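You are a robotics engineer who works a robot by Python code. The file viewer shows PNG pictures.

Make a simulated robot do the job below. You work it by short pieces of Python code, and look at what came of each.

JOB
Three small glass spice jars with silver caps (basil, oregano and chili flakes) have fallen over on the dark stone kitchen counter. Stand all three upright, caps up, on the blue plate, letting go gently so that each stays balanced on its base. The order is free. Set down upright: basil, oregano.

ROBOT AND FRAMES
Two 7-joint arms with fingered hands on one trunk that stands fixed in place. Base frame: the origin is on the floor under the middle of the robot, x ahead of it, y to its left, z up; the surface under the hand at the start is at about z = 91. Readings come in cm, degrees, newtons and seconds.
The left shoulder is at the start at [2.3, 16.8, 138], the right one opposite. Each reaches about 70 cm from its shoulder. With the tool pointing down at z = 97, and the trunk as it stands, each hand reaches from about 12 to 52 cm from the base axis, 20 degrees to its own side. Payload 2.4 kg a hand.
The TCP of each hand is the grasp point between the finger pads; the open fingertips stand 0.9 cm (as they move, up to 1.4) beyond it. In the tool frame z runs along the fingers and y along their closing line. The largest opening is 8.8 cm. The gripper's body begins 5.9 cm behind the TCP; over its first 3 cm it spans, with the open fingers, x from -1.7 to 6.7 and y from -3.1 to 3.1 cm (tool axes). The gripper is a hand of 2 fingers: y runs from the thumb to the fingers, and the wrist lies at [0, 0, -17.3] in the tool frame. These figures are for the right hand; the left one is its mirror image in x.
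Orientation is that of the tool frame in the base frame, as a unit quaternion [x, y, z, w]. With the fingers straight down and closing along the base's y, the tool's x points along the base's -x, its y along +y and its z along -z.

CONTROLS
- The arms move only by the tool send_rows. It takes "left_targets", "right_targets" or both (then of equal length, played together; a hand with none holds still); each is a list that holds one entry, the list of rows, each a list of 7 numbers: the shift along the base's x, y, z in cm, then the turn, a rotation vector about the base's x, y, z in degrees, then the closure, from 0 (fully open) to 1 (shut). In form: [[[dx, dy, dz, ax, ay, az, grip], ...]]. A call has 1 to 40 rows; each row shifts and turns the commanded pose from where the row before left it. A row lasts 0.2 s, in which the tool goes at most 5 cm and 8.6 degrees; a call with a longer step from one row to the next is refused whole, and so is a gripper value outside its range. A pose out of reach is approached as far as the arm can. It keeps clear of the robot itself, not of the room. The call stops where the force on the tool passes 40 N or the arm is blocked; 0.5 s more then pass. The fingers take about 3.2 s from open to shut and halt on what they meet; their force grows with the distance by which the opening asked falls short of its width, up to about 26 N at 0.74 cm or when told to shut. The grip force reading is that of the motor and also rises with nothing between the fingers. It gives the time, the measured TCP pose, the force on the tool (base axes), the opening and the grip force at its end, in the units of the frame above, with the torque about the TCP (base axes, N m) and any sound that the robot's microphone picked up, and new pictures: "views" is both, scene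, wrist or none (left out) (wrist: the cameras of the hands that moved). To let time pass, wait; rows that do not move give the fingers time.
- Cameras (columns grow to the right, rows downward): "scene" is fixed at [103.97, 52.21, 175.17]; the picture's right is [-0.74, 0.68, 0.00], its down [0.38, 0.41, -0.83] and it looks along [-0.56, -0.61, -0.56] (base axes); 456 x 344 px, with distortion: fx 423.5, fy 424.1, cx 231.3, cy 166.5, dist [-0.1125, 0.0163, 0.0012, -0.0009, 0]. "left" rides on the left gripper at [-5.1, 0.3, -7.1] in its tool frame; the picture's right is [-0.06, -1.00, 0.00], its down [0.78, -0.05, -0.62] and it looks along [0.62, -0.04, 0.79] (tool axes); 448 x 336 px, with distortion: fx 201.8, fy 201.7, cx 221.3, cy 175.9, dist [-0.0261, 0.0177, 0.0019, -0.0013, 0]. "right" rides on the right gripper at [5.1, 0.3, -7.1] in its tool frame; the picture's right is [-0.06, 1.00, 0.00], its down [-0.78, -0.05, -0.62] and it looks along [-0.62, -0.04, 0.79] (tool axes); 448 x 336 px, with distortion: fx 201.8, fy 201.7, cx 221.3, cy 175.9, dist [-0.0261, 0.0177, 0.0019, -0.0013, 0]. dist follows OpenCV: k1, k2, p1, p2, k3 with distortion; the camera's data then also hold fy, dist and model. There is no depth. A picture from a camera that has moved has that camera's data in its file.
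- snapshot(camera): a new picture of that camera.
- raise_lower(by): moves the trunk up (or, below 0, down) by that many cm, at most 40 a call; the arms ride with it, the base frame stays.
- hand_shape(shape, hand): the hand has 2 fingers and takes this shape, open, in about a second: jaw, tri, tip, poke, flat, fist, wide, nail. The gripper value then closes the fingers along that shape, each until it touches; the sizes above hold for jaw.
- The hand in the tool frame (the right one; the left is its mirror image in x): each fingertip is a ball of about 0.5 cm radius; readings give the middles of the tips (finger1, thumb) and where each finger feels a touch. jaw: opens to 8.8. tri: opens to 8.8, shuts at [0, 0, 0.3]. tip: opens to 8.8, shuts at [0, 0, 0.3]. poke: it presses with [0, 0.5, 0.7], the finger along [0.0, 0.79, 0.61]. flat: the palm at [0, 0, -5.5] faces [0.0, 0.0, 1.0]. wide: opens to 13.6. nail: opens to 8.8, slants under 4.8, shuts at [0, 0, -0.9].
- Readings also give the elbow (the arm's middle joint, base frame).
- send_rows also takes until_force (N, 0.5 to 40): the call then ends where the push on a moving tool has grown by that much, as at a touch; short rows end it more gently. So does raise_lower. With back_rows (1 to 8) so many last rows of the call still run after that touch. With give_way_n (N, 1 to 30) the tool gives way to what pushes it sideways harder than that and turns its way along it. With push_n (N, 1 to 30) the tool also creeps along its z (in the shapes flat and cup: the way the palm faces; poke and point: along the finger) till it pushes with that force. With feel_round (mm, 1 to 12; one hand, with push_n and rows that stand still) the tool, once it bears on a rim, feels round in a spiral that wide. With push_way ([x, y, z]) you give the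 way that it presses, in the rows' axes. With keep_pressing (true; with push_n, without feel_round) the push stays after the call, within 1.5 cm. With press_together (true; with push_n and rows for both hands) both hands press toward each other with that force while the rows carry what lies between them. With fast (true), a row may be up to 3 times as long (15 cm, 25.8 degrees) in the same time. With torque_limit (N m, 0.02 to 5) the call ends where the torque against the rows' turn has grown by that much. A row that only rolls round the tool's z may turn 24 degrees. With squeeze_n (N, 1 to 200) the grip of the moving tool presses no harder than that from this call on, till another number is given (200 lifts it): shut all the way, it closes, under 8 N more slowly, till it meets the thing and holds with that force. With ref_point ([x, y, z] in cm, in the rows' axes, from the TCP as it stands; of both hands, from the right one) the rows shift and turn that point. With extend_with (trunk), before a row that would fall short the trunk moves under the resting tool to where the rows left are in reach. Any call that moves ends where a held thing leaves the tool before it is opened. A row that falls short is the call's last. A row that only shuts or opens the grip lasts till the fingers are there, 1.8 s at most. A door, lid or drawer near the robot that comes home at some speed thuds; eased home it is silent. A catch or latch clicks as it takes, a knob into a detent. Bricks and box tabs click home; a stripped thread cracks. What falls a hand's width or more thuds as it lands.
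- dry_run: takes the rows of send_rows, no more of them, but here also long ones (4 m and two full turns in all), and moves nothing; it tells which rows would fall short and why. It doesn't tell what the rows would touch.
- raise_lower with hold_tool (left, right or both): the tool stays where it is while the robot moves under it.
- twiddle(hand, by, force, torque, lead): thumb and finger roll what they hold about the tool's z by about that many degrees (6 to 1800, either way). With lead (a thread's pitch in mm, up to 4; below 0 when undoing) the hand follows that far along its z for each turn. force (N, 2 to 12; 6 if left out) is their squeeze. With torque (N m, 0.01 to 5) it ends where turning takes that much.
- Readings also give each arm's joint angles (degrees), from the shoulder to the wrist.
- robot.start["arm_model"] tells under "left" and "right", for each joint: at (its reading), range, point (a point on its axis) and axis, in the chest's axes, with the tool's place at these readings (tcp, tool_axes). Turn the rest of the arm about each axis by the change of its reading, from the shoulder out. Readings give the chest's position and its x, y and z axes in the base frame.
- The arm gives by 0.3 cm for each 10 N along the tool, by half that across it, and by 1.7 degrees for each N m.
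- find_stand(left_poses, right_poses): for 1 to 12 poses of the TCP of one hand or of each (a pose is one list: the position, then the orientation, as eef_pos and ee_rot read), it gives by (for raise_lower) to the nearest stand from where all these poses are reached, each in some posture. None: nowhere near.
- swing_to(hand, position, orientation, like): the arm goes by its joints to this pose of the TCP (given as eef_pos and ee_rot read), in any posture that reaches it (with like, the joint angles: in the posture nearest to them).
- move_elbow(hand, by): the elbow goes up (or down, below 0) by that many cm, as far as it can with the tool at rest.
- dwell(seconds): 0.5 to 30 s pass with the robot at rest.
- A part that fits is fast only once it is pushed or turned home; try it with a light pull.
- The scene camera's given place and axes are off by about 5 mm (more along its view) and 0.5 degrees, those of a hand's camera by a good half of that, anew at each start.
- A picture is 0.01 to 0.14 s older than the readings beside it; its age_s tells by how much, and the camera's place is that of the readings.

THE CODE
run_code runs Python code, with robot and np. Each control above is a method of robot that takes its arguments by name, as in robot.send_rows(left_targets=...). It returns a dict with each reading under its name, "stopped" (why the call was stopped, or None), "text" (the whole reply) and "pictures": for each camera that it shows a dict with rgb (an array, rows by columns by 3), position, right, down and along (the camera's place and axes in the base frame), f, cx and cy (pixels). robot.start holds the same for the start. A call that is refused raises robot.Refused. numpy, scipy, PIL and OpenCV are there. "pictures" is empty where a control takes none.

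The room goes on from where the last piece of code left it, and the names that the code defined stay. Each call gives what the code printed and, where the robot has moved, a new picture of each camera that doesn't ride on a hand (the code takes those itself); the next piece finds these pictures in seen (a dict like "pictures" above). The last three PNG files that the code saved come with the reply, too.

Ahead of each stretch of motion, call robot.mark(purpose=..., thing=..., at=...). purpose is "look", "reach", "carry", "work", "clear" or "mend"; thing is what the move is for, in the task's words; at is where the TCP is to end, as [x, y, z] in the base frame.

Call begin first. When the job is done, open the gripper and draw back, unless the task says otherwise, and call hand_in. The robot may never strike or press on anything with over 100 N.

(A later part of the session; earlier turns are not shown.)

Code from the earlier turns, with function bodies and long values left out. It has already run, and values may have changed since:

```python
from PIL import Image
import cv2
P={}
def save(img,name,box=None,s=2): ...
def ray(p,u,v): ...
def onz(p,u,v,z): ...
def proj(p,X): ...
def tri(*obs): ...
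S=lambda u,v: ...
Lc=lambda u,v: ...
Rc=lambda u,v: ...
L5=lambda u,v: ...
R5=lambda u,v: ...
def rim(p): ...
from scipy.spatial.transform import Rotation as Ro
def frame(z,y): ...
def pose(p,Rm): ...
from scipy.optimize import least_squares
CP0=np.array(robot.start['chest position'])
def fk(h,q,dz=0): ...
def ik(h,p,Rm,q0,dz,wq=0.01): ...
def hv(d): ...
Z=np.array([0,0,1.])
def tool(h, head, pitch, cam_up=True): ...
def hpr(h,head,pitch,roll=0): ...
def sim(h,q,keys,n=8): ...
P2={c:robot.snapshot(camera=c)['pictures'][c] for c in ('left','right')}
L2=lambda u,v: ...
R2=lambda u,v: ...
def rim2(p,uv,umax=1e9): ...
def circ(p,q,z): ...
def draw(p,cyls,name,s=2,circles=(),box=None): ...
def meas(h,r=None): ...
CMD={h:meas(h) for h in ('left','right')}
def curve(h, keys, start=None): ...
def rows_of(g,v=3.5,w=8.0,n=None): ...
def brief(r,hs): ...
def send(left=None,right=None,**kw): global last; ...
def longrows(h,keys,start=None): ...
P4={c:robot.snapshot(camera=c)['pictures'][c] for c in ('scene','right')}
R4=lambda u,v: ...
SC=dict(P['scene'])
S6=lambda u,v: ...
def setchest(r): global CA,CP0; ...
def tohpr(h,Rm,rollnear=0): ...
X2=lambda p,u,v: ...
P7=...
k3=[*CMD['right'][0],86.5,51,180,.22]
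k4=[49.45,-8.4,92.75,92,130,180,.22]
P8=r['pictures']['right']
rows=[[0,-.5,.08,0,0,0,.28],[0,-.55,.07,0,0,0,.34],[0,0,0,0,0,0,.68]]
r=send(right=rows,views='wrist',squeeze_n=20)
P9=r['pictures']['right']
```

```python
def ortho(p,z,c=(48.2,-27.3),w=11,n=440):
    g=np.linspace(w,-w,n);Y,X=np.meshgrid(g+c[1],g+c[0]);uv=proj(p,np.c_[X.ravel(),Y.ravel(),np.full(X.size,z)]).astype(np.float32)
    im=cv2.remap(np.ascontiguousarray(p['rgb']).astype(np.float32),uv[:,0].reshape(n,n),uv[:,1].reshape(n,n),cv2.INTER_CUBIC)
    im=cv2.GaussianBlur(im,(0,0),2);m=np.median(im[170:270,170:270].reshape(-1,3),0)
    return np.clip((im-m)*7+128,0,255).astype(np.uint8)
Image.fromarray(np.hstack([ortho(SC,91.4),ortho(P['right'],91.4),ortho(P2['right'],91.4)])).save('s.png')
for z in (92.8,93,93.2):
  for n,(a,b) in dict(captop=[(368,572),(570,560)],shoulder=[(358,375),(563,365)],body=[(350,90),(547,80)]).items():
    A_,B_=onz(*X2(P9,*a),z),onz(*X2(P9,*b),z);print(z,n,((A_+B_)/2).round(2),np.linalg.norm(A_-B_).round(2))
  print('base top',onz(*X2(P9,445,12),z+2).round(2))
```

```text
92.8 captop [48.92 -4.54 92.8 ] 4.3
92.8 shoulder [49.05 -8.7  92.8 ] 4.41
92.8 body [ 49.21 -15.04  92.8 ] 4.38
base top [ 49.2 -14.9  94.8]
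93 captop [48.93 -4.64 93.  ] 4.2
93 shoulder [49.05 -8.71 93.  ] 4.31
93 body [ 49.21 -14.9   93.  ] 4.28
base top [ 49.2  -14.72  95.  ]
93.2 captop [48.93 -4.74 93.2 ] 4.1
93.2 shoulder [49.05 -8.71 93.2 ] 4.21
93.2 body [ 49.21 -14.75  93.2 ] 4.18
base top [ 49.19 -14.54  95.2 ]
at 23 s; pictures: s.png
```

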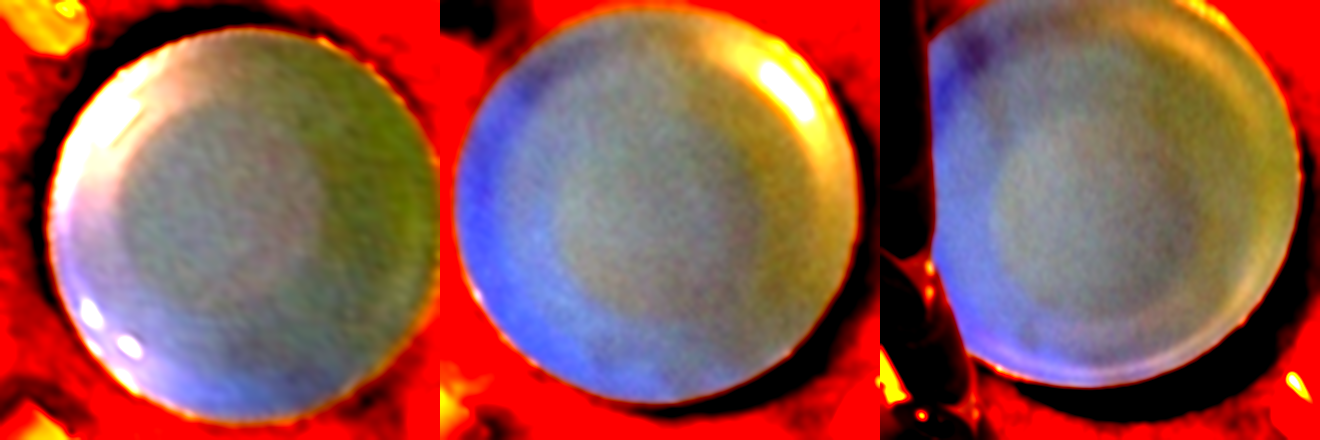

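```python
PC=np.array([48.35,-27.15,0]);rho=3.1
TB,TC,TA=PC+rho*hv(15),PC+rho*hv(255),PC+rho*hv(135)
p,Rm=meas('right');bT=Rm.T@(np.array([49.2,-14.75,93.0])-p);aT=Rm.T@hv(91.6)
R5_=hpr('right',45,40,180);print(R5_@aT,R5_@bT)
pB=TB+[0,0,91.4]-R5_@bT;print(pB)
robot.mark(purpose='carry',thing='basil jar',at=[float(x) for x in pB.round(1)])
r=send(right=[[0,0,0,0,0,0,.72]],squeeze_n=16)
last=r=robot.raise_lower(by=10);brief(r,['right','left']);setchest(r);print(CP0)
CMD={h:(CMD[h][0]+[0,0,10],CMD[h][1]) for h in CMD}
k5=[*CMD['right'][0],92,130,180,.72];k6=[*(pB+[0,0,1.2]),45,40,180,.72]
rows=rows_of(curve('right',[k5,[pB[0]-.3,pB[1]+2,101.5,53,55,180,.72],k6]),v=2.5)
t=robot.dry_run(right_targets=[rows])['text'];print(len(rows),t)
if t.startswith('every') and not r['stopped'] and r['right_finger_force']>4:
    r=send(right=rows,views='wrist')
P10=robot.snapshot(camera='right')['pictures']['right']
Image.fromarray(np.hstack([P9['rgb'],P10['rgb']])).resize((1344,504)).save('r.png')
```

```text
[ 0.0056182  -0.00685826  0.9999607 ] [-0.39795339 -0.00604627 -5.37368556]
[ 51.74232345 -26.34161469  96.77368556]
right aim [49.45 -9.45 92.9 ] ang err [-0.  -0.1  0.1]
t 24.1 stopped None {'right_touch': [[0.04, 1.98, 0.28], [0.11, -1.86, 0.2]]}
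right {'eef_pos': [49.28, -9.37, 92.72], 'ee_rot': [0.676, -0.652, 0.247, 0.237], 'force': [-0.7, 0.1, 0.0], 'mean force': [-0.17, -0.16, 0.0], 'wrist_torque': [0.0, 0.01, -0.02], 'opening': 3.16, 'finger_force': 11.7, 'fingertips': [[0.02, 2.07, 0.31], [-0.01, -2.1, 0.34]], 'touch': [[0.04, 1.98, 0.28], [0.11, -1.86, 0.2]], 'joint angles': [94.9, 4.1, -104.3, 57.1, -108.0, 108.7, 48.7], 'elbow': [31.51, -16.15, 111.05]}
t 25.9 stopped None {'right_touch': [[-0.04, 1.93, 0.23], [0.08, -1.77, 0.23]]}
right {'eef_pos': [49.42, -9.35, 102.79], 'ee_rot': [0.676, -0.653, 0.246, 0.238], 'force': [0.3, -0.8, -1.8], 'wrist_torque': [-0.02, -0.01, -0.01], 'opening': 3.13, 'finger_force': 15.8, 'fingertips': [[0.02, 2.07, 0.31], [0.0, -2.0, 0.3]], 'touch': [[-0.04, 1.93, 0.23], [0.08, -1.77, 0.23]], 'joint angles': [93.0, 1.4, -107.2, 51.2, -106.2, 106.2, 45.7], 'elbow': [30.18, -14.74, 121.37]}
left {'eef_pos': [30.96, 10.32, 115.98], 'ee_rot': [0.376, 0.91, -0.067, 0.159], 'force': [1.1, 0.1, 0.3], 'wrist_torque': [0.01, 0.0, 0.02], 'opening': 8.79, 'finger_force': 0.1, 'fingertips': [[-0.05, 4.89, 0.29], [0.0, -4.96, 0.34]], 'joint angles': [81.7, 49.3, -49.7, 133.7, -85.4, 102.1, -53.2], 'elbow': [22.21, 35.95, 120.0]}
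[1.7400e+00 7.0000e-02 1.2201e+02]
15 every row is in reach
right fingertips at the last pose, as now bent (base frame): [[50.3, -24.7, 97.8], [53.2, -27.6, 97.8]]
right aim [ 51.74 -26.34  97.97] ang err [-0.   0.2 -0.1]
t 29.9 stopped None {'right_touch': [[0.07, 1.97, 0.32], [0.1, -1.76, 0.16]]}
right {'eef_pos': [51.54, -26.29, 97.82], 'ee_rot': [-0.346, 0.839, 0.162, 0.389], 'force': [-0.6, -0.5, -1.9], 'wrist_torque': [0.01, -0.01, -0.01], 'opening': 3.13, 'finger_force': 16.4, 'fingertips': [[0.02, 2.07, 0.31], [0.0, -2.0, 0.3]], 'touch': [[0.07, 1.97, 0.32], [0.1, -1.76, 0.16]], 'joint angles': [60.3, 58.7, -67.7, 73.9, -66.2, 41.2, 38.0], 'elbow': [17.46, -38.66, 114.23]}
at 30 s; pictures: scene, r.png
```

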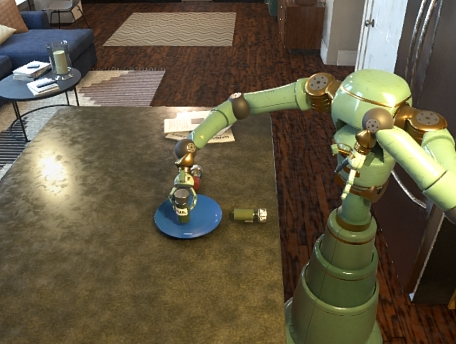

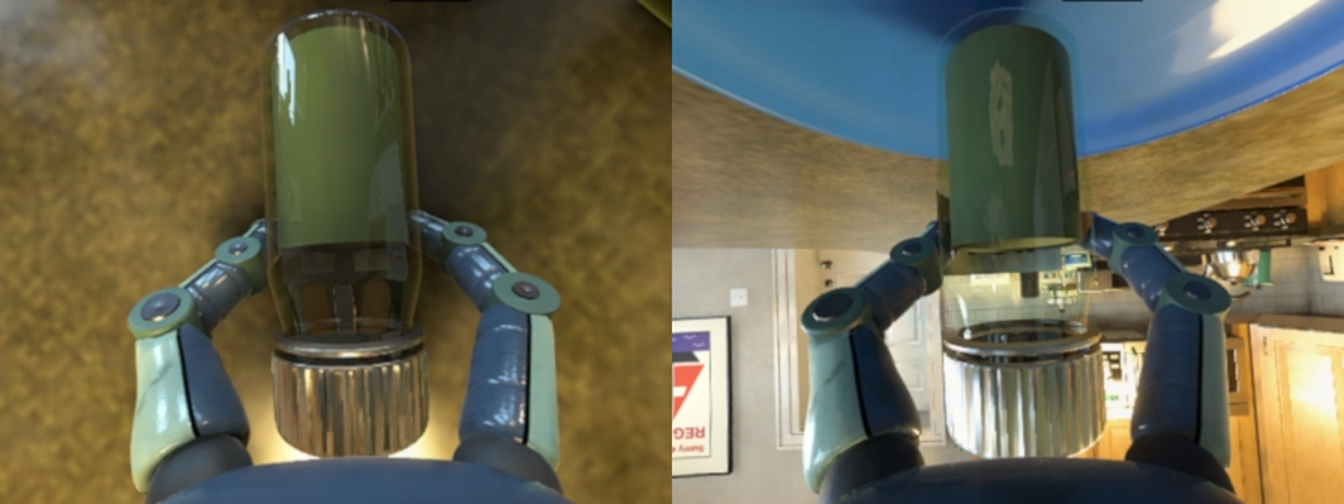

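```python
rows=[[.05,0,-.2,0,0,0,.72],[.05,0,-.2,0,0,0,.72],[0,0,-.15,0,0,0,.72]]+[[0,0,-.1,0,0,0,.72]]*14
r=send(right=rows,until_force=2,views='wrist')
P11=r['pictures']['right']
Image.fromarray(np.hstack([P10['rgb'],P11['rgb']])).resize((1344,504)).save('r.png')
save(robot.snapshot(camera='scene')['pictures']['scene']['rgb'],'s.png',(140,160,240,250),9)
```

```text
right aim [ 51.84 -26.34  96.02] ang err [-0.   0.2 -0.1]
t 33.4 stopped stopped in row 15 (right hand): the force on the tool changed by as much as was asked; the commanded pose now lies on the row's line, as far along as the tool got {'right_touch': [[0.12, 1.95, 0.27], [0.09, -1.76, 0.22]]}
right {'eef_pos': [51.6, -26.17, 96.46], 'ee_rot': [-0.346, 0.838, 0.162, 0.389], 'force': [-0.1, -0.4, 0.0], 'wrist_torque': [0.02, 0.0, 0.04], 'opening': 3.14, 'finger_force': 15.8, 'fingertips': [[0.02, 2.07, 0.31], [0.0, -2.0, 0.3]], 'touch': [[0.12, 1.95, 0.27], [0.09, -1.76, 0.22]], 'joint angles': [58.7, 57.3, -67.2, 71.6, -65.2, 40.6, 35.4], 'elbow': [17.6, -38.28, 113.37]}
at 33 s; pictures: scene, r.png, s.png
```

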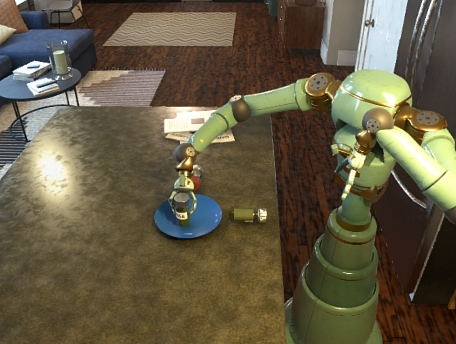

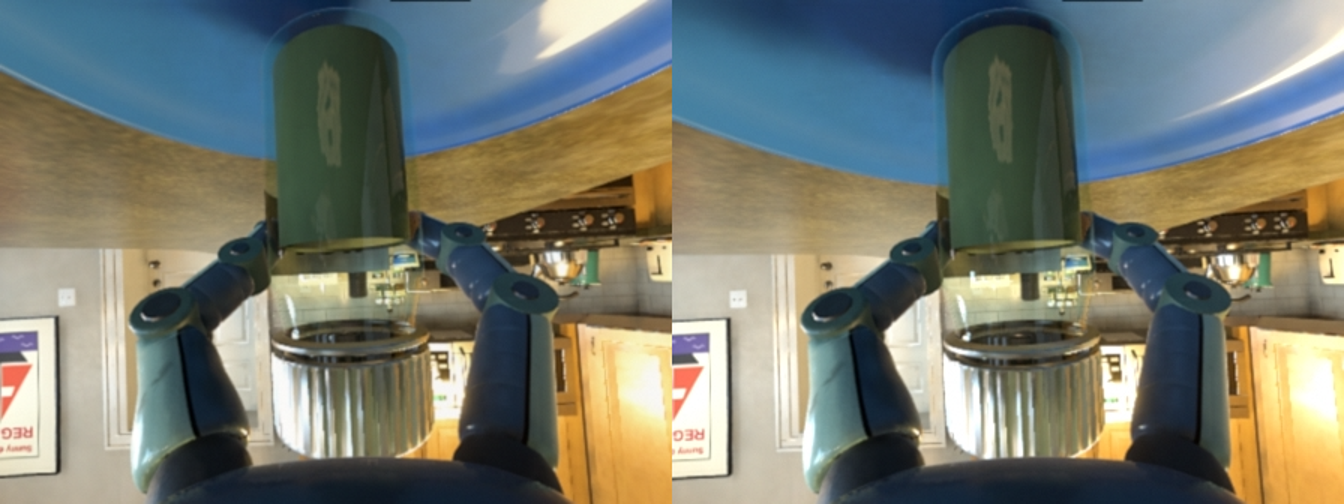

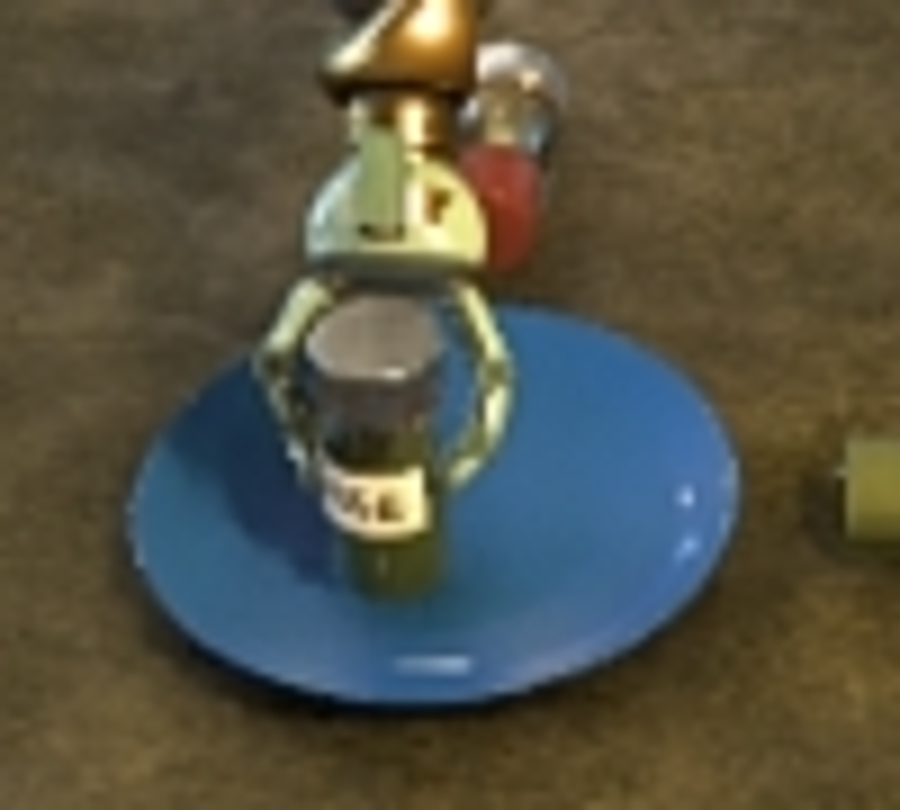

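```python
p=CMD['right'][0]
robot.mark(purpose='clear',thing='basil jar',at=[47.0,-30.6,99.6])
k7=[*p,45,40,180,.3]
k8=[33.8,-42.05,97.6,45,52,180,.18]
path=rows_of(curve('right',[k7,[47.6,-30.2,99.3,45,40,180,.2],[37.5,-38.6,100.8,45,50,180,.18],k8]),v=3)
op=[[0,0,0,0,0,0,g] for g in (.66,.62,.58,.54,.48,.3)]
print(robot.dry_run(right_targets=[op+path])['text'])
r=send(right=op,views='wrist');P12=r['pictures']['right']
save(P12['rgb'],'r0.png')
if 'right_touch' not in r or not r['right_touch']:
    robot.mark(purpose='reach',thing='chili flakes jar',at=[35.3,-40.55,92.8])
    r=send(right=path,views='wrist');P13=r['pictures']['right']
    draw(P13,[([38.95,-36.95,92.9],hv(225),9.9,2.15)],'r.png',2)
```

```text
every row is in reach
right fingertips at the last pose, as now bent (base frame): [[32.5, -40.6, 97.4], [35.4, -43.5, 97.4]]
right aim [ 51.6  -26.17  96.46] ang err [0. 0. 0.]
t 35.7 stopped None {}
right {'eef_pos': [51.62, -26.17, 96.45], 'ee_rot': [-0.346, 0.838, 0.162, 0.389], 'force': [0.0, 0.2, -0.3], 'mean force': [0.0, 0.07, 0.12], 'wrist_torque': [0.03, 0.02, 0.0], 'opening': 6.09, 'finger_force': 0.1, 'fingertips': [[0.03, 3.57, 0.24], [0.05, -3.59, 0.3]], 'joint angles': [58.8, 57.2, -67.2, 71.5, -65.2, 40.6, 35.3], 'elbow': [17.67, -37.91, 113.68]}
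right aim [ 33.8  -42.05  97.6 ] ang err [ 0.2 -0.5  0. ]
t 38.3 stopped None {}
right {'eef_pos': [33.81, -42.3, 97.72], 'ee_rot': [-0.362, 0.872, 0.125, 0.305], 'force': [0.6, 0.9, -0.1], 'wrist_torque': [0.01, -0.03, 0.01], 'opening': 7.0, 'finger_force': 0.0, 'fingertips': [[0.0, 4.18, 0.41], [0.04, -4.08, 0.4]], 'joint angles': [45.4, 94.7, -69.8, 87.4, -41.9, 46.5, 11.3], 'elbow': [3.91, -43.84, 122.05]}
at 38 s; pictures: scene, r0.png, r.png
```

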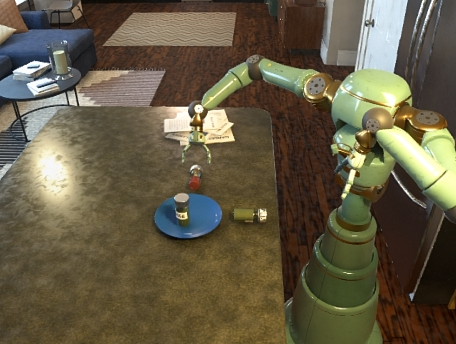

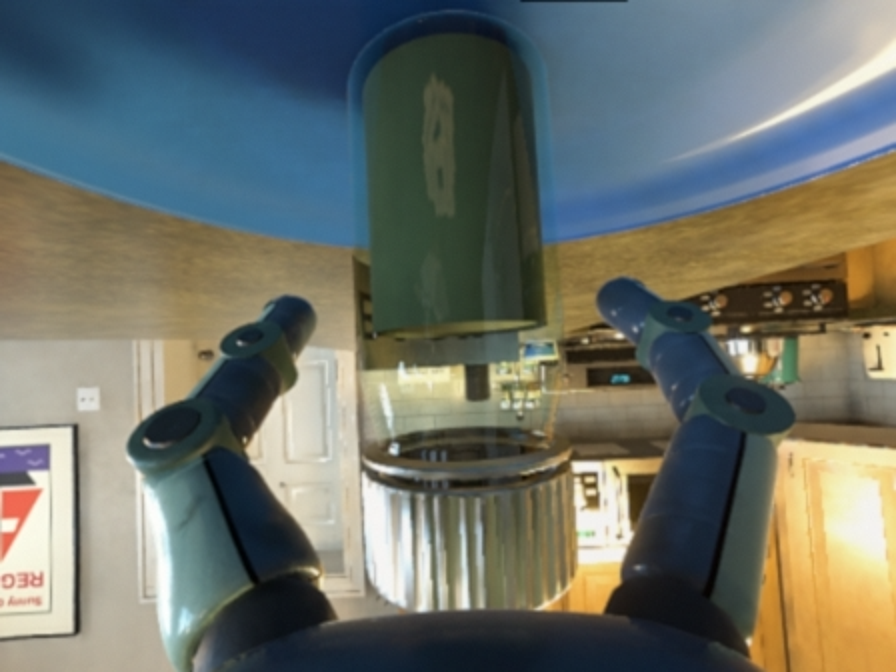

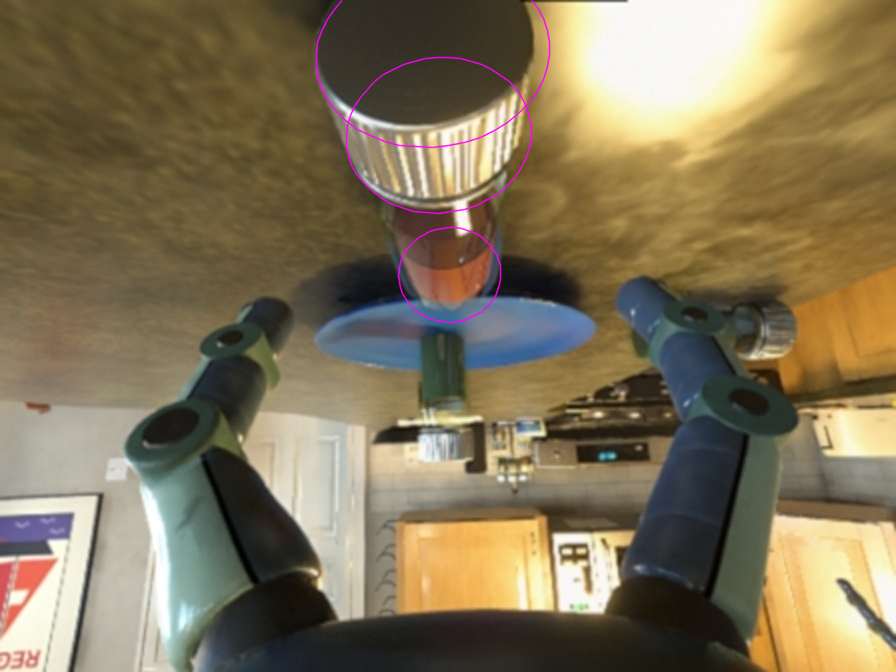

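```python
k9=[35.4,-40.55,92.65,45,52,180,.24]
rows=rows_of(curve('right',[k8,k9]),v=1.8)+[[0,0,0,0,0,0,.72]]+[[0,0,0,0,0,0,.72]]
r=send(right=rows,views='wrist',squeeze_n=16)
P14=r['pictures']['right'];draw(P14,[([39.1,-37.0,92.65],hv(225),9.9,2.15)],'r.png',2)
```

```text
right aim [ 35.4  -40.55  92.65] ang err [ 0.2 -0.5  0. ]
t 41.6 stopped None {'right_touch': [[-0.12, 1.58, 0.21], [-0.1, -1.99, 0.22]]}
right {'eef_pos': [35.4, -40.77, 92.7], 'ee_rot': [-0.362, 0.872, 0.125, 0.305], 'force': [-0.2, 0.4, 0.6], 'mean force': [-0.08, -0.22, 0.18], 'wrist_torque': [-0.01, -0.03, 0.02], 'opening': 2.98, 'finger_force': 16.0, 'fingertips': [[0.03, 1.84, 0.25], [0.04, -2.2, 0.23]], 'touch': [[-0.12, 1.58, 0.21], [-0.1, -1.99, 0.22]], 'joint angles': [42.6, 86.7, -71.5, 82.6, -42.4, 41.3, 8.9], 'elbow': [6.43, -43.64, 119.34]}
at 42 s; pictures: scene, r.png
```

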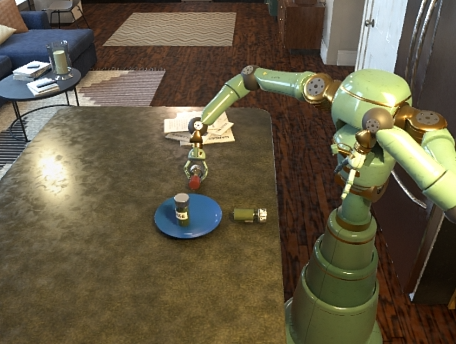

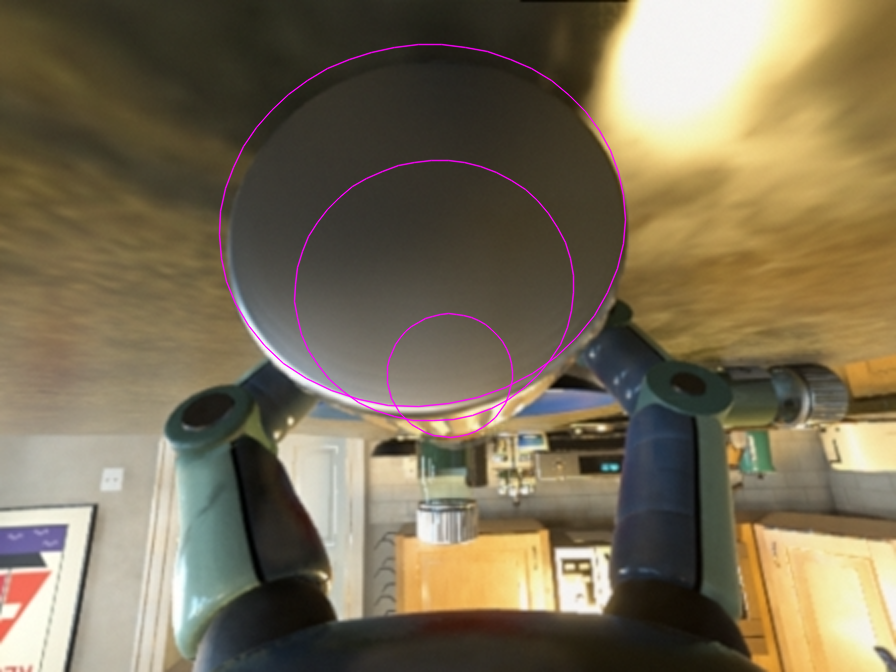

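```python
p,Rm=meas('right');bT=Rm.T@(np.array([39.15,-37.15,92.85])-p);aT=Rm.T@hv(225)
R6=hpr('right',28,38,0);print(R6@aT,R6@bT,bT)
pC=TC+[-.05,-.05,91.1]-R6@bT;print(pC)
k9=[*CMD['right'][0],45,52,180,.72];k10=[*(pC+[0,0,1.2]),28,38,0,.72]
g=curve('right',[k9,[35.8,-40.2,97,45,52,176,.72],[39.5,-37,101.5,40,47,110,.72],[45,-32.3,100.2,30,39,20,.72],k10])
rows=rows_of(g,v=2.5,w=8.3)
Bxy=np.array([51.2,-26.17])
for s in np.linspace(0,1,16):
    pp,RR,_=g(s);a=RR@aT;ax=pp+RR@bT+np.outer(np.linspace(0,10,11),a)
    print(round(s,2),'low',(ax[:,2].min()-2.2*np.sqrt(1-a[2]**2)).round(1),'base r',np.linalg.norm(ax[0,:2]-PC[:2]).round(1),'to basil',np.linalg.norm(ax[:,:2]-Bxy,axis=1).min().round(1))
t=robot.dry_run(right_targets=[rows])['text'];print(len(rows),t)
```

```text
[-0.00726965 -0.0045364   0.99996329] [-0.13767748  0.03488157 -5.21241098] [-4.17219493 -0.09543426  3.12619286]
[ 47.63533844 -30.22925163  96.31241098]
0.0 low 90.6 base r 13.4 to basil 16.2
0.07 low 94.9 base r 12.9 to basil 15.6
0.13 low 96.4 base r 12.2 to basil 15.0
0.2 low 97.6 base r 11.5 to basil 14.4
0.27 low 98.2 base r 11.0 to basil 13.9
0.33 low 98.5 base r 10.6 to basil 13.5
0.4 low 98.3 base r 10.2 to basil 13.2
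0.47 low 97.8 base r 9.8 to basil 12.8
0.53 low 97.3 base r 9.5 to basil 12.5
0.6 low 96.7 base r 9.1 to basil 12.1
0.67 low 96.1 base r 8.6 to basil 11.6
0.73 low 95.6 base r 7.9 to basil 10.9
0.8 low 95.1 base r 7.1 to basil 10.1
0.87 low 94.7 base r 6.1 to basil 9.0
0.93 low 94.0 base r 4.8 to basil 7.5
1.0 low 92.3 base r 3.2 to basil 5.5
24 every row is in reach
right fingertips at the last pose, as now bent (base frame): [[48.8, -31.8, 97.4], [46.9, -28.3, 97.4]]
at 42 s; pictures: scene
```

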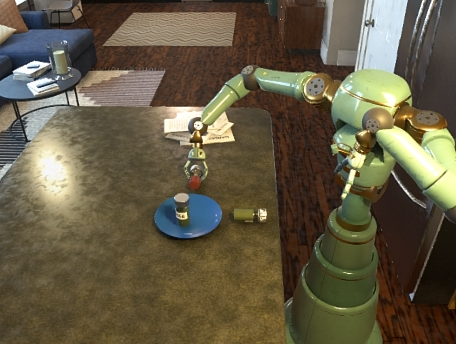

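```python
k10=[*(pC-1.0*hv(42)+[0,0,1.6]),28,38,0,.72]
rows=rows_of(curve('right',[k9,[35.8,-40.2,96.5,45,52,174,.72],[39.5,-37,100.7,40,47,110,.72],[44.5,-32.9,99.9,30,39,22,.72],k10]),v=2.5,w=8.3)
robot.mark(purpose='carry',thing='chili flakes jar',at=[float(x) for x in pC.round(1)])
r=send(right=rows,views='both')
P15=r['pictures']['right']
Image.fromarray(np.hstack([P14['rgb'],P15['rgb']])).resize((1344,504)).save('r.png')
save(r['pictures']['scene']['rgb'],'s.png',(140,160,240,250),9)
```

```text
right aim [ 46.89 -30.9   97.91] ang err [-0.1  0.2  0.4]
t 46.8 stopped None {'right_touch': [[-0.11, 1.65, 0.27], [0.01, -1.92, 0.12]]}
right {'eef_pos': [47.05, -30.88, 98.08], 'ee_rot': [0.872, 0.221, 0.423, -0.107], 'force': [0.0, -0.8, -1.5], 'wrist_torque': [0.0, -0.04, -0.01], 'opening': 2.93, 'finger_force': 16.2, 'fingertips': [[0.03, 1.84, 0.25], [0.04, -2.2, 0.23]], 'touch': [[-0.11, 1.65, 0.27], [0.01, -1.92, 0.12]], 'joint angles': [50.4, 74.2, -65.6, 92.9, -81.6, 24.1, -115.1], 'elbow': [11.0, -42.22, 116.35]}
at 47 s; pictures: scene, r.png, s.png
```

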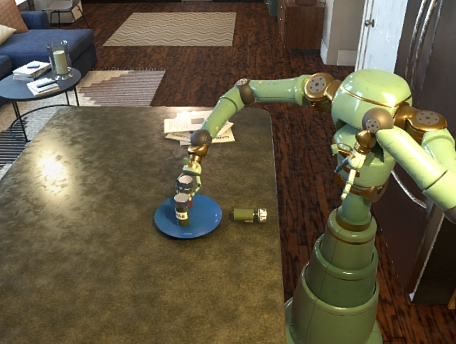

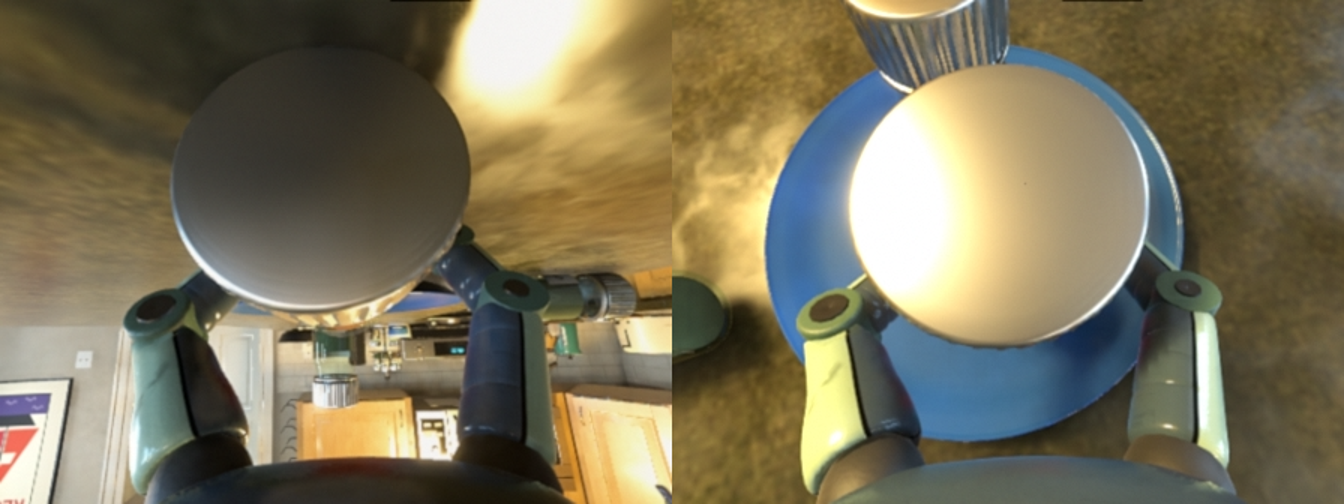

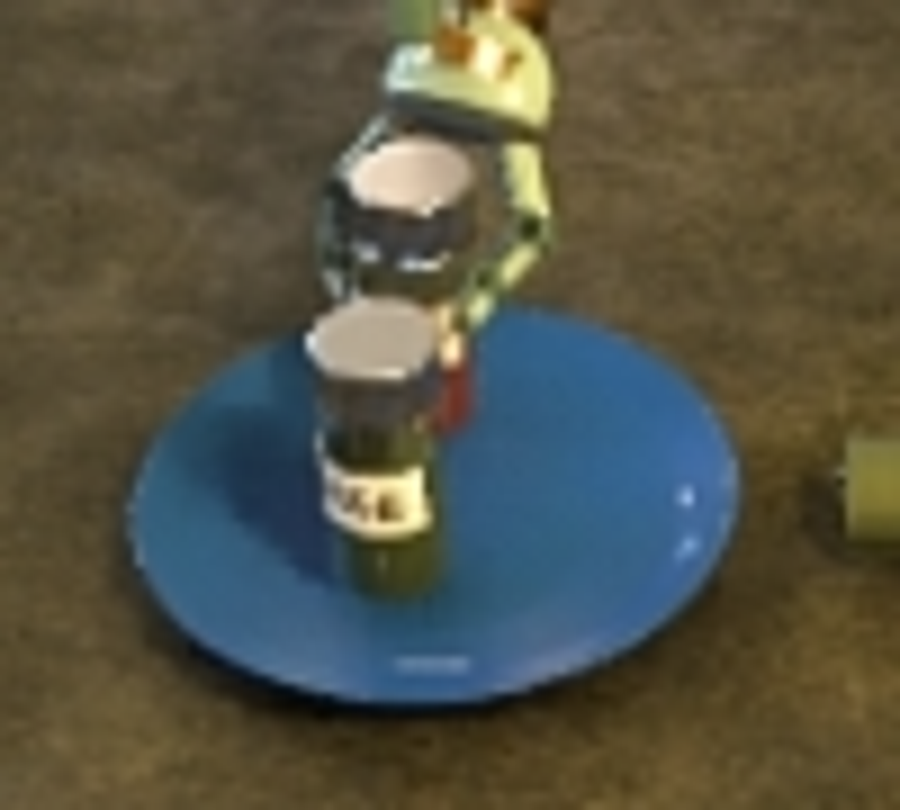

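```python
def capfit(pic,pts,p,Rm,tip,a0,rr=2.15):
    # jar axis passes through 'tip'; fit two tilts and the distance to the cap top
    def f(x):
        a=Ro.from_rotvec(x[0]*Rm[:,1]+x[1]*np.cross(Rm[:,1],a0)).apply(a0);c=tip+a*x[2];e=[]
        for u,v in pts:
            o,d=ray(pic,u,v);X=o+d*((c-o)@a)/(d@a);e.append(np.linalg.norm(X-c)-rr)
        f.a=a;f.c=c;return e
    s=least_squares(f,[0,0,4.8]);f(s.x);return np.degrees(s.x[:2]).round(1),s.x[2].round(2),f.a.round(3),f.c.round(2),np.abs(s.fun).max().round(2)
a14=(np.array([(171,185),(320,47),(470,172),(320,308),(205,268),(437,258)])+.5)/1.5-.5
a15=(np.array([(849,210),(1000,64),(1149,200),(1000,346),(890,305),(1110,298)])-[672,0]+.5)/1.5-.5
p14=np.array([35.4,-40.77,92.7]);R14=Ro.from_quat([-0.362,0.872,0.125,0.305]).as_matrix()
tipT=bT+aT*5.05
print(capfit(P14,a14,p14,R14,p14+R14@tipT,R14@aT))
p,Rm=meas('right');print(capfit(P15,a15,p,Rm,p+Rm@tipT,Rm@aT))
q=(np.array([(765,250),(790,160),(860,82),(1030,47),(1120,95),(1183,220),(1000,441),(1090,410),(790,340)])-[672,0]+.5)/1.5-.5
for z in (92.4,92.8): print(circ(P15,q,z))
```

```text
(array([-1.6, -2.7]), np.float64(4.67), array([-0.74 , -0.672, -0.029]), array([ 32.13, -43.86,  92.72]), np.float64(0.03))
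(array([ 3.8, -5.6]), np.float64(4.73), array([-0.015, -0.119,  0.993]), array([ 46.8 , -31.43, 102.62]), np.float64(0.03))
(array([ 49.66, -27.58]), np.float64(10.67), np.float64(0.09))
(array([ 49.53, -27.72]), np.float64(10.36), np.float64(0.09))
at 47 s; pictures: none, as the robot has not moved
```

```python
rr_=robot.snapshot(camera='right');P16=rr_['pictures']['right'];print(rr_['text'][:300],P16['position'],P15['position'])
draw(P16,[([51.2,-26.17,91.1],Z,9.9,2.15),(p+Rm@bT,Rm@aT,9.8,2.15)],'r.png',3,[([48.2,-27.3,92.8],9.75)])
S16=robot.snapshot(camera='scene')['pictures']['scene'];S16['cx']=SC['cx'];S16['cy']=SC['cy']
draw(S16,[([51.2,-26.17,91.1],Z,9.9,2.15),(p+Rm@bT,Rm@aT,9.8,2.15)],'s.png',10,[([48.2,-27.3,92.8],9.75)],box=(140,160,240,250))
print(Rm.round(3))
```

```text
taken [ 45.09 -32.53 106.58] [ 45.09 -32.53 106.58]
[[ 0.544  0.476  0.691]
 [ 0.295 -0.879  0.374]
 [ 0.785  0.    -0.619]]
at 47 s; pictures: r.png, s.png
```

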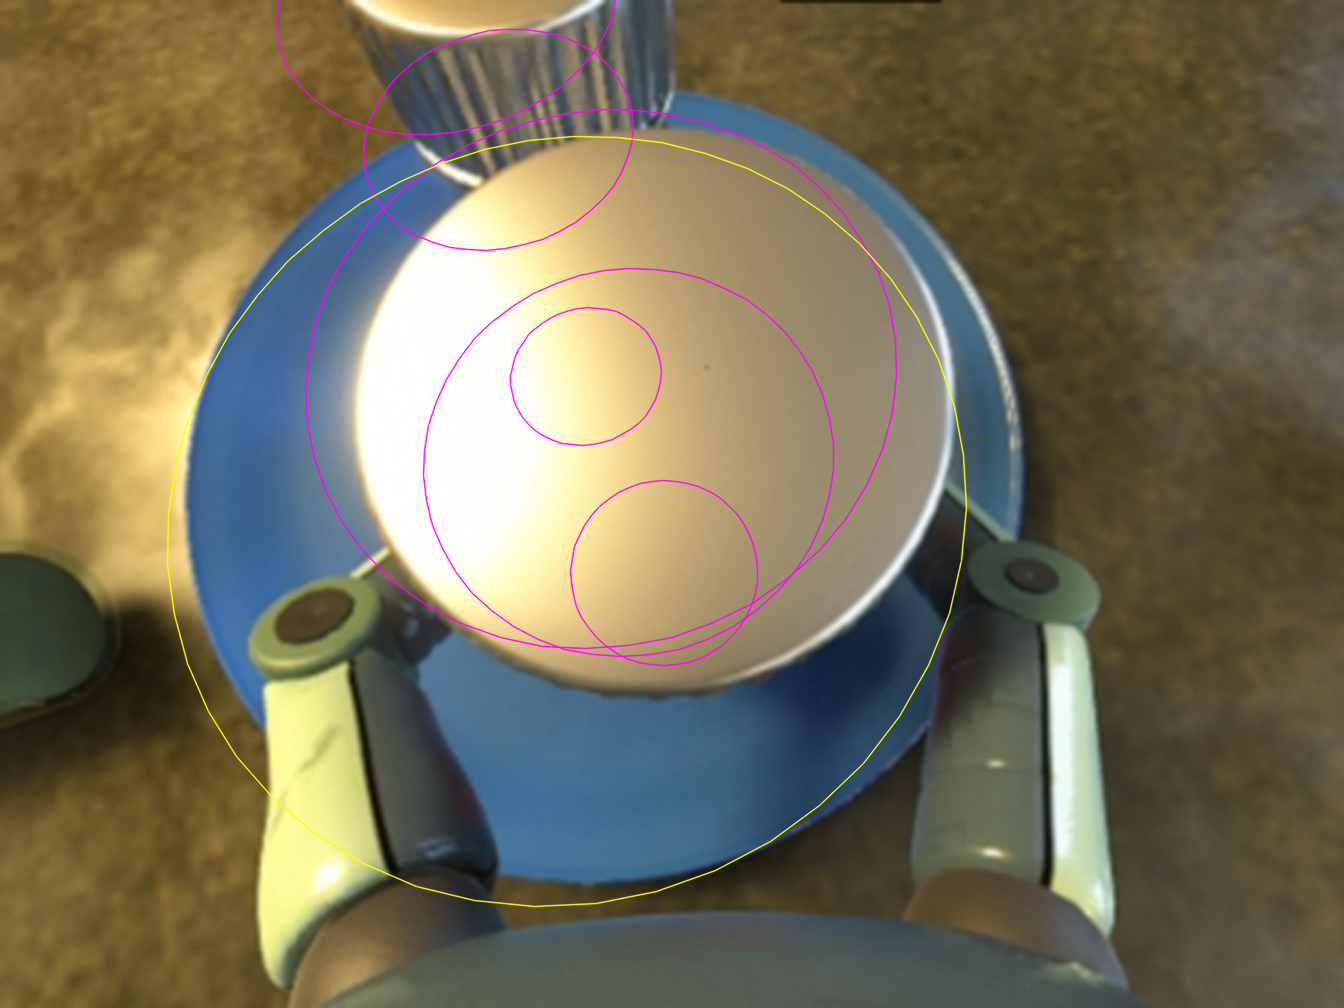

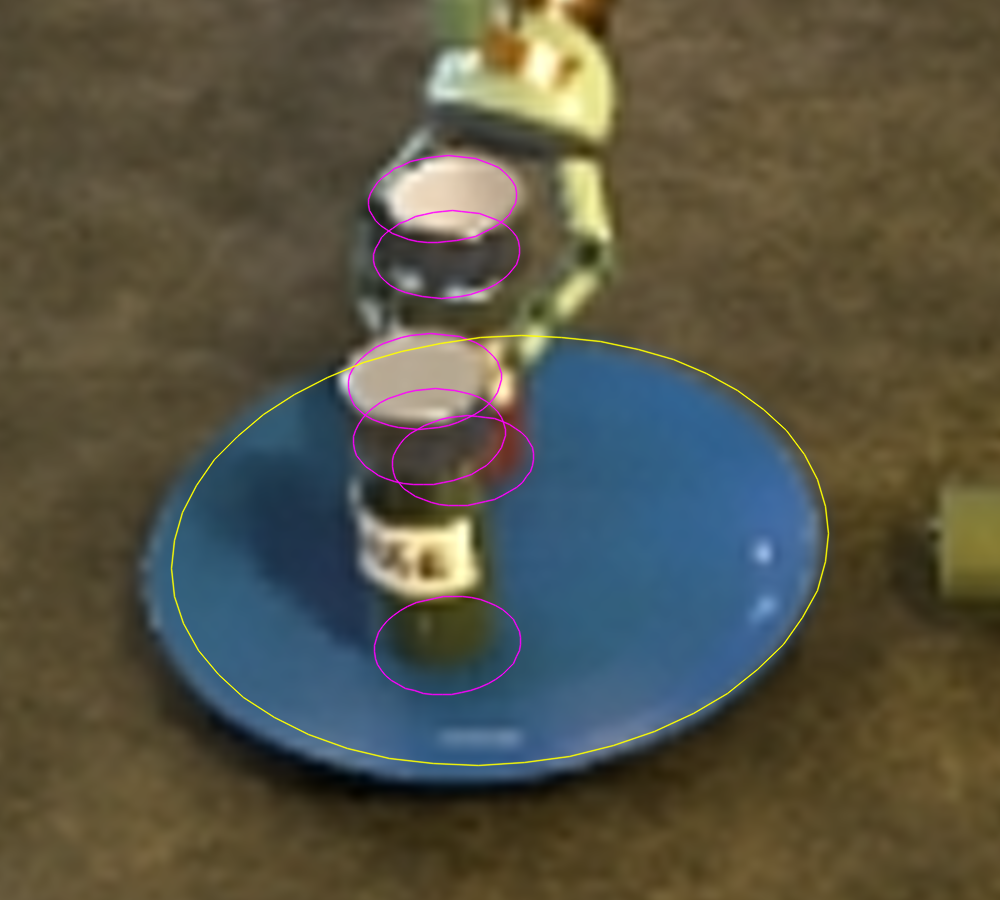

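```python
camT=np.array([5.1,.3,-7.1]);camR=Rm.T@np.stack([P16['right'],P16['down'],P16['along']],1);camT=Rm.T@(P16['position']-p);print(camT)
def adj(pic,m,e=np.zeros(6)):
    C=np.stack([pic['right'],pic['down'],pic['along']],1);o=dict(pic)
    o['position']=pic['position']+C@m[:3]+e[:3];C=Ro.from_rotvec(e[3:]).as_matrix()@C@Ro.from_rotvec(m[3:]).as_matrix()
    o['right'],o['down'],o['along']=C.T;return o
tp=dict(P16);tp['position']=camT;tp['right'],tp['down'],tp['along']=camR.T
sc=lambda a,s:(np.array(a,float)+.5)/s-.5
tips3=np.array([[.03,4.05,.26],[.05,-4.0,.24],[.03,3.57,.24],[.05,-3.59,.3],[0,4.18,.41],[.04,-4.08,.4]]);tips2=sc([(635,298),(277,318),(620,300),(293,317),(639,299),(269,319)],2)
rims=[(P['right'],sc([(272,490),(300,390),(400,312),(510,293),(620,332),(685,455),(650,565),(560,640),(450,662),(330,615)],5)+[160,40]),
(P2['right'],sc([(437,495),(480,395),(600,315),(770,284),(900,308),(510,610),(680,647),(830,617)],4)+100),
(P4['right'],sc([(210,0),(375,29),(520,8)],2)),
(P7,sc([(5,84),(130,88),(330,72),(500,39),(645,2)],2)),
(P12,sc([(3,160),(150,209),(340,245),(570,239),(750,199),(893,148)],2)),
(P13,sc([(315,340),(350,313),(500,296),(560,304),(596,328),(560,355),(490,368),(380,363)],2)),
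(P16,sc([(186,500),(232,322),(400,152),(700,92),(880,178),(1022,450),(600,883),(830,815),(235,680)],3))]
def f(x):
    m=x[:6];c=x[6:9];rr=x[9];e=[m[:3]/.3,m[3:]/np.radians(.35),((proj(adj(tp,m),tips3)-tips2)/2.5).ravel()]
    for i,(pic,q) in enumerate(rims):
        ei=x[10+6*i:16+6*i];a=adj(pic,m,ei);e+=[ei[:3]/.2,ei[3:]/np.radians(.3)]
        def g(q):
            K=np.array([[a['f'],0,a['cx']],[0,a['fy'],a['cy']],[0,0,1]]);n=cv2.undistortPoints(q[:,None,:].copy(),K,a['dist'])[:,0]
            d=np.outer(n[:,0],a['right'])+np.outer(n[:,1],a['down'])+a['along'];X=a['position']+d*((c[2]-a['position'][2])/d[:,2])[:,None]
            return np.linalg.norm(X[:,:2]-c[:2],axis=1)-rr
        g0=g(q);e.append(g0/np.hypot(g(q+[1,0])-g0,g(q+[0,1])-g0)/.8)
    return np.concatenate(e)
s=least_squares(f,np.r_[np.zeros(6),48.2,-27.3,92.8,9.8,np.zeros(6*len(rims))],x_scale='jac');x=s.x;MR=x[:6]
print('mount',x[:3].round(2),np.degrees(x[3:6]).round(2),'plate',x[6:10].round(2),'cost',s.cost)
print(np.c_[x[10:].reshape(-1,6)[:,:3],np.degrees(x[10:].reshape(-1,6)[:,3:])].round(2))
A16=adj(P16,MR)
print('plate here',circ(A16,rims[-1][1],x[8]-x[-4]))
tipT2=np.array([0.035,-.18,.24])+0.4*(R14.T@Z)
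print(capfit(adj(P14,MR),a14,p14,R14,p14+R14@tipT2,R14@aT))
print(capfit(adj(P15,MR),a15,p,Rm,p+Rm@tipT2,Rm@aT))
qb=sc([(350,2),(400,27),(470,39),(550,27),(603,2)],3)
for z in (100.8,101.1,101.4):
    X=np.array([onz(A16,u,v,z)[:2] for u,v in qb]);s2=least_squares(lambda c:np.linalg.norm(X-c,axis=1)-2.15,[52,-26]);print('basil cap',z,s2.x.round(2))
```

```text
[ 5.12163251  0.52078354 -7.23268726]
mount [-0.36  0.29  0.13] [-0.31 -0.12 -0.09] plate [ 48.97 -27.64  93.01  10.05] cost 15.104289529018242
[[ 0.12  0.08 -0.03  0.07 -0.13  0.05]
 [ 0.05  0.03  0.07  0.01 -0.03  0.02]
 [ 0.04 -0.03  0.01 -0.02 -0.02  0.01]
 [-0.15  0.07 -0.15  0.01  0.08 -0.05]
 [-0.07 -0.03 -0.02 -0.07  0.1   0.01]
 [-0.06 -0.09  0.06 -0.1  -0.2  -0.03]
 [ 0.08 -0.03  0.06 -0.1   0.01 -0.02]]
plate here (array([ 48.91, -27.57]), np.float64(10.06), np.float64(0.06))
(array([1.3, 2. ]), np.float64(4.37), array([-0.682, -0.731,  0.023]), array([ 32.63, -44.01,  92.99]), np.float64(0.06))
(array([ 7.4, -1.1]), np.float64(4.46), array([-0.107, -0.08 ,  0.991]), array([ 46.32, -31.17, 102.38]), np.float64(0.04))
basil cap 100.8 [ 52.2  -25.79]
basil cap 101.1 [ 51.92 -26.09]
basil cap 101.4 [ 51.64 -26.39]
at 47 s; pictures: none, as the robot has not moved
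```

```python
PC=np.array([48.9,-27.6,0]);TC=np.array([48.5,-30.75,0])
a=-np.sin(np.radians(6.3))*hv(28)+np.sin(np.radians(1.5))*hv(-62)+Z*.993;a/=np.linalg.norm(a)
rv=np.cross(a,Z);rv=rv/np.linalg.norm(rv)*np.arcsin(np.linalg.norm(rv))
Rn=Ro.from_rotvec(rv).as_matrix()@Rm
d=TC-(p+Rn@tipT2);d[2]=-.2;print(d,np.degrees(rv))
rows=[[*map(float,d*w),*map(float,np.degrees(rv)*w),.72] for w in (.15,.25,.25,.22,.13)]+[[0,0,-.1,0,0,0,.72]]*18
robot.mark(purpose='carry',thing='chili flakes jar',at=[48.7,-30.8,97.1])
r=send(right=rows,until_force=2,views='both')
P17=r['pictures']['right']
Image.fromarray(np.hstack([P16['rgb'],P17['rgb']])).resize((1344,504)).save('r.png')
save(r['pictures']['scene']['rgb'],'s.png',(140,160,240,250),9)
```

```text
[ 1.71287608  0.06971685 -0.2       ] [-4.28774349  4.86057059  0.        ]
right aim [ 48.61 -30.83  95.91] ang err [ 0.1 -0.1  0.3]
t 50.9 stopped stopped in row 18 (right hand): the force on the tool changed by as much as was asked; the commanded pose now lies on the row's line, as far along as the tool got {'right_touch': [[0.14, 1.91, -3.91], [-0.27, -1.4, -1.35]]}
right {'eef_pos': [48.68, -30.81, 97.03], 'ee_rot': [0.892, 0.231, 0.38, -0.084], 'force': [1.2, -0.1, 3.1], 'wrist_torque': [0.02, -0.03, -0.01], 'opening': 1.21, 'finger_force': 15.4, 'fingertips': [[0.02, 0.17, -0.16], [-0.03, -0.72, 0.01]], 'touch': [[0.14, 1.91, -3.91], [-0.27, -1.4, -1.35]], 'joint angles': [54.9, 68.7, -67.0, 87.3, -89.7, 32.3, -109.8], 'elbow': [13.22, -41.3, 115.58]}
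at 51 s; pictures: scene, r.png, s.png
```

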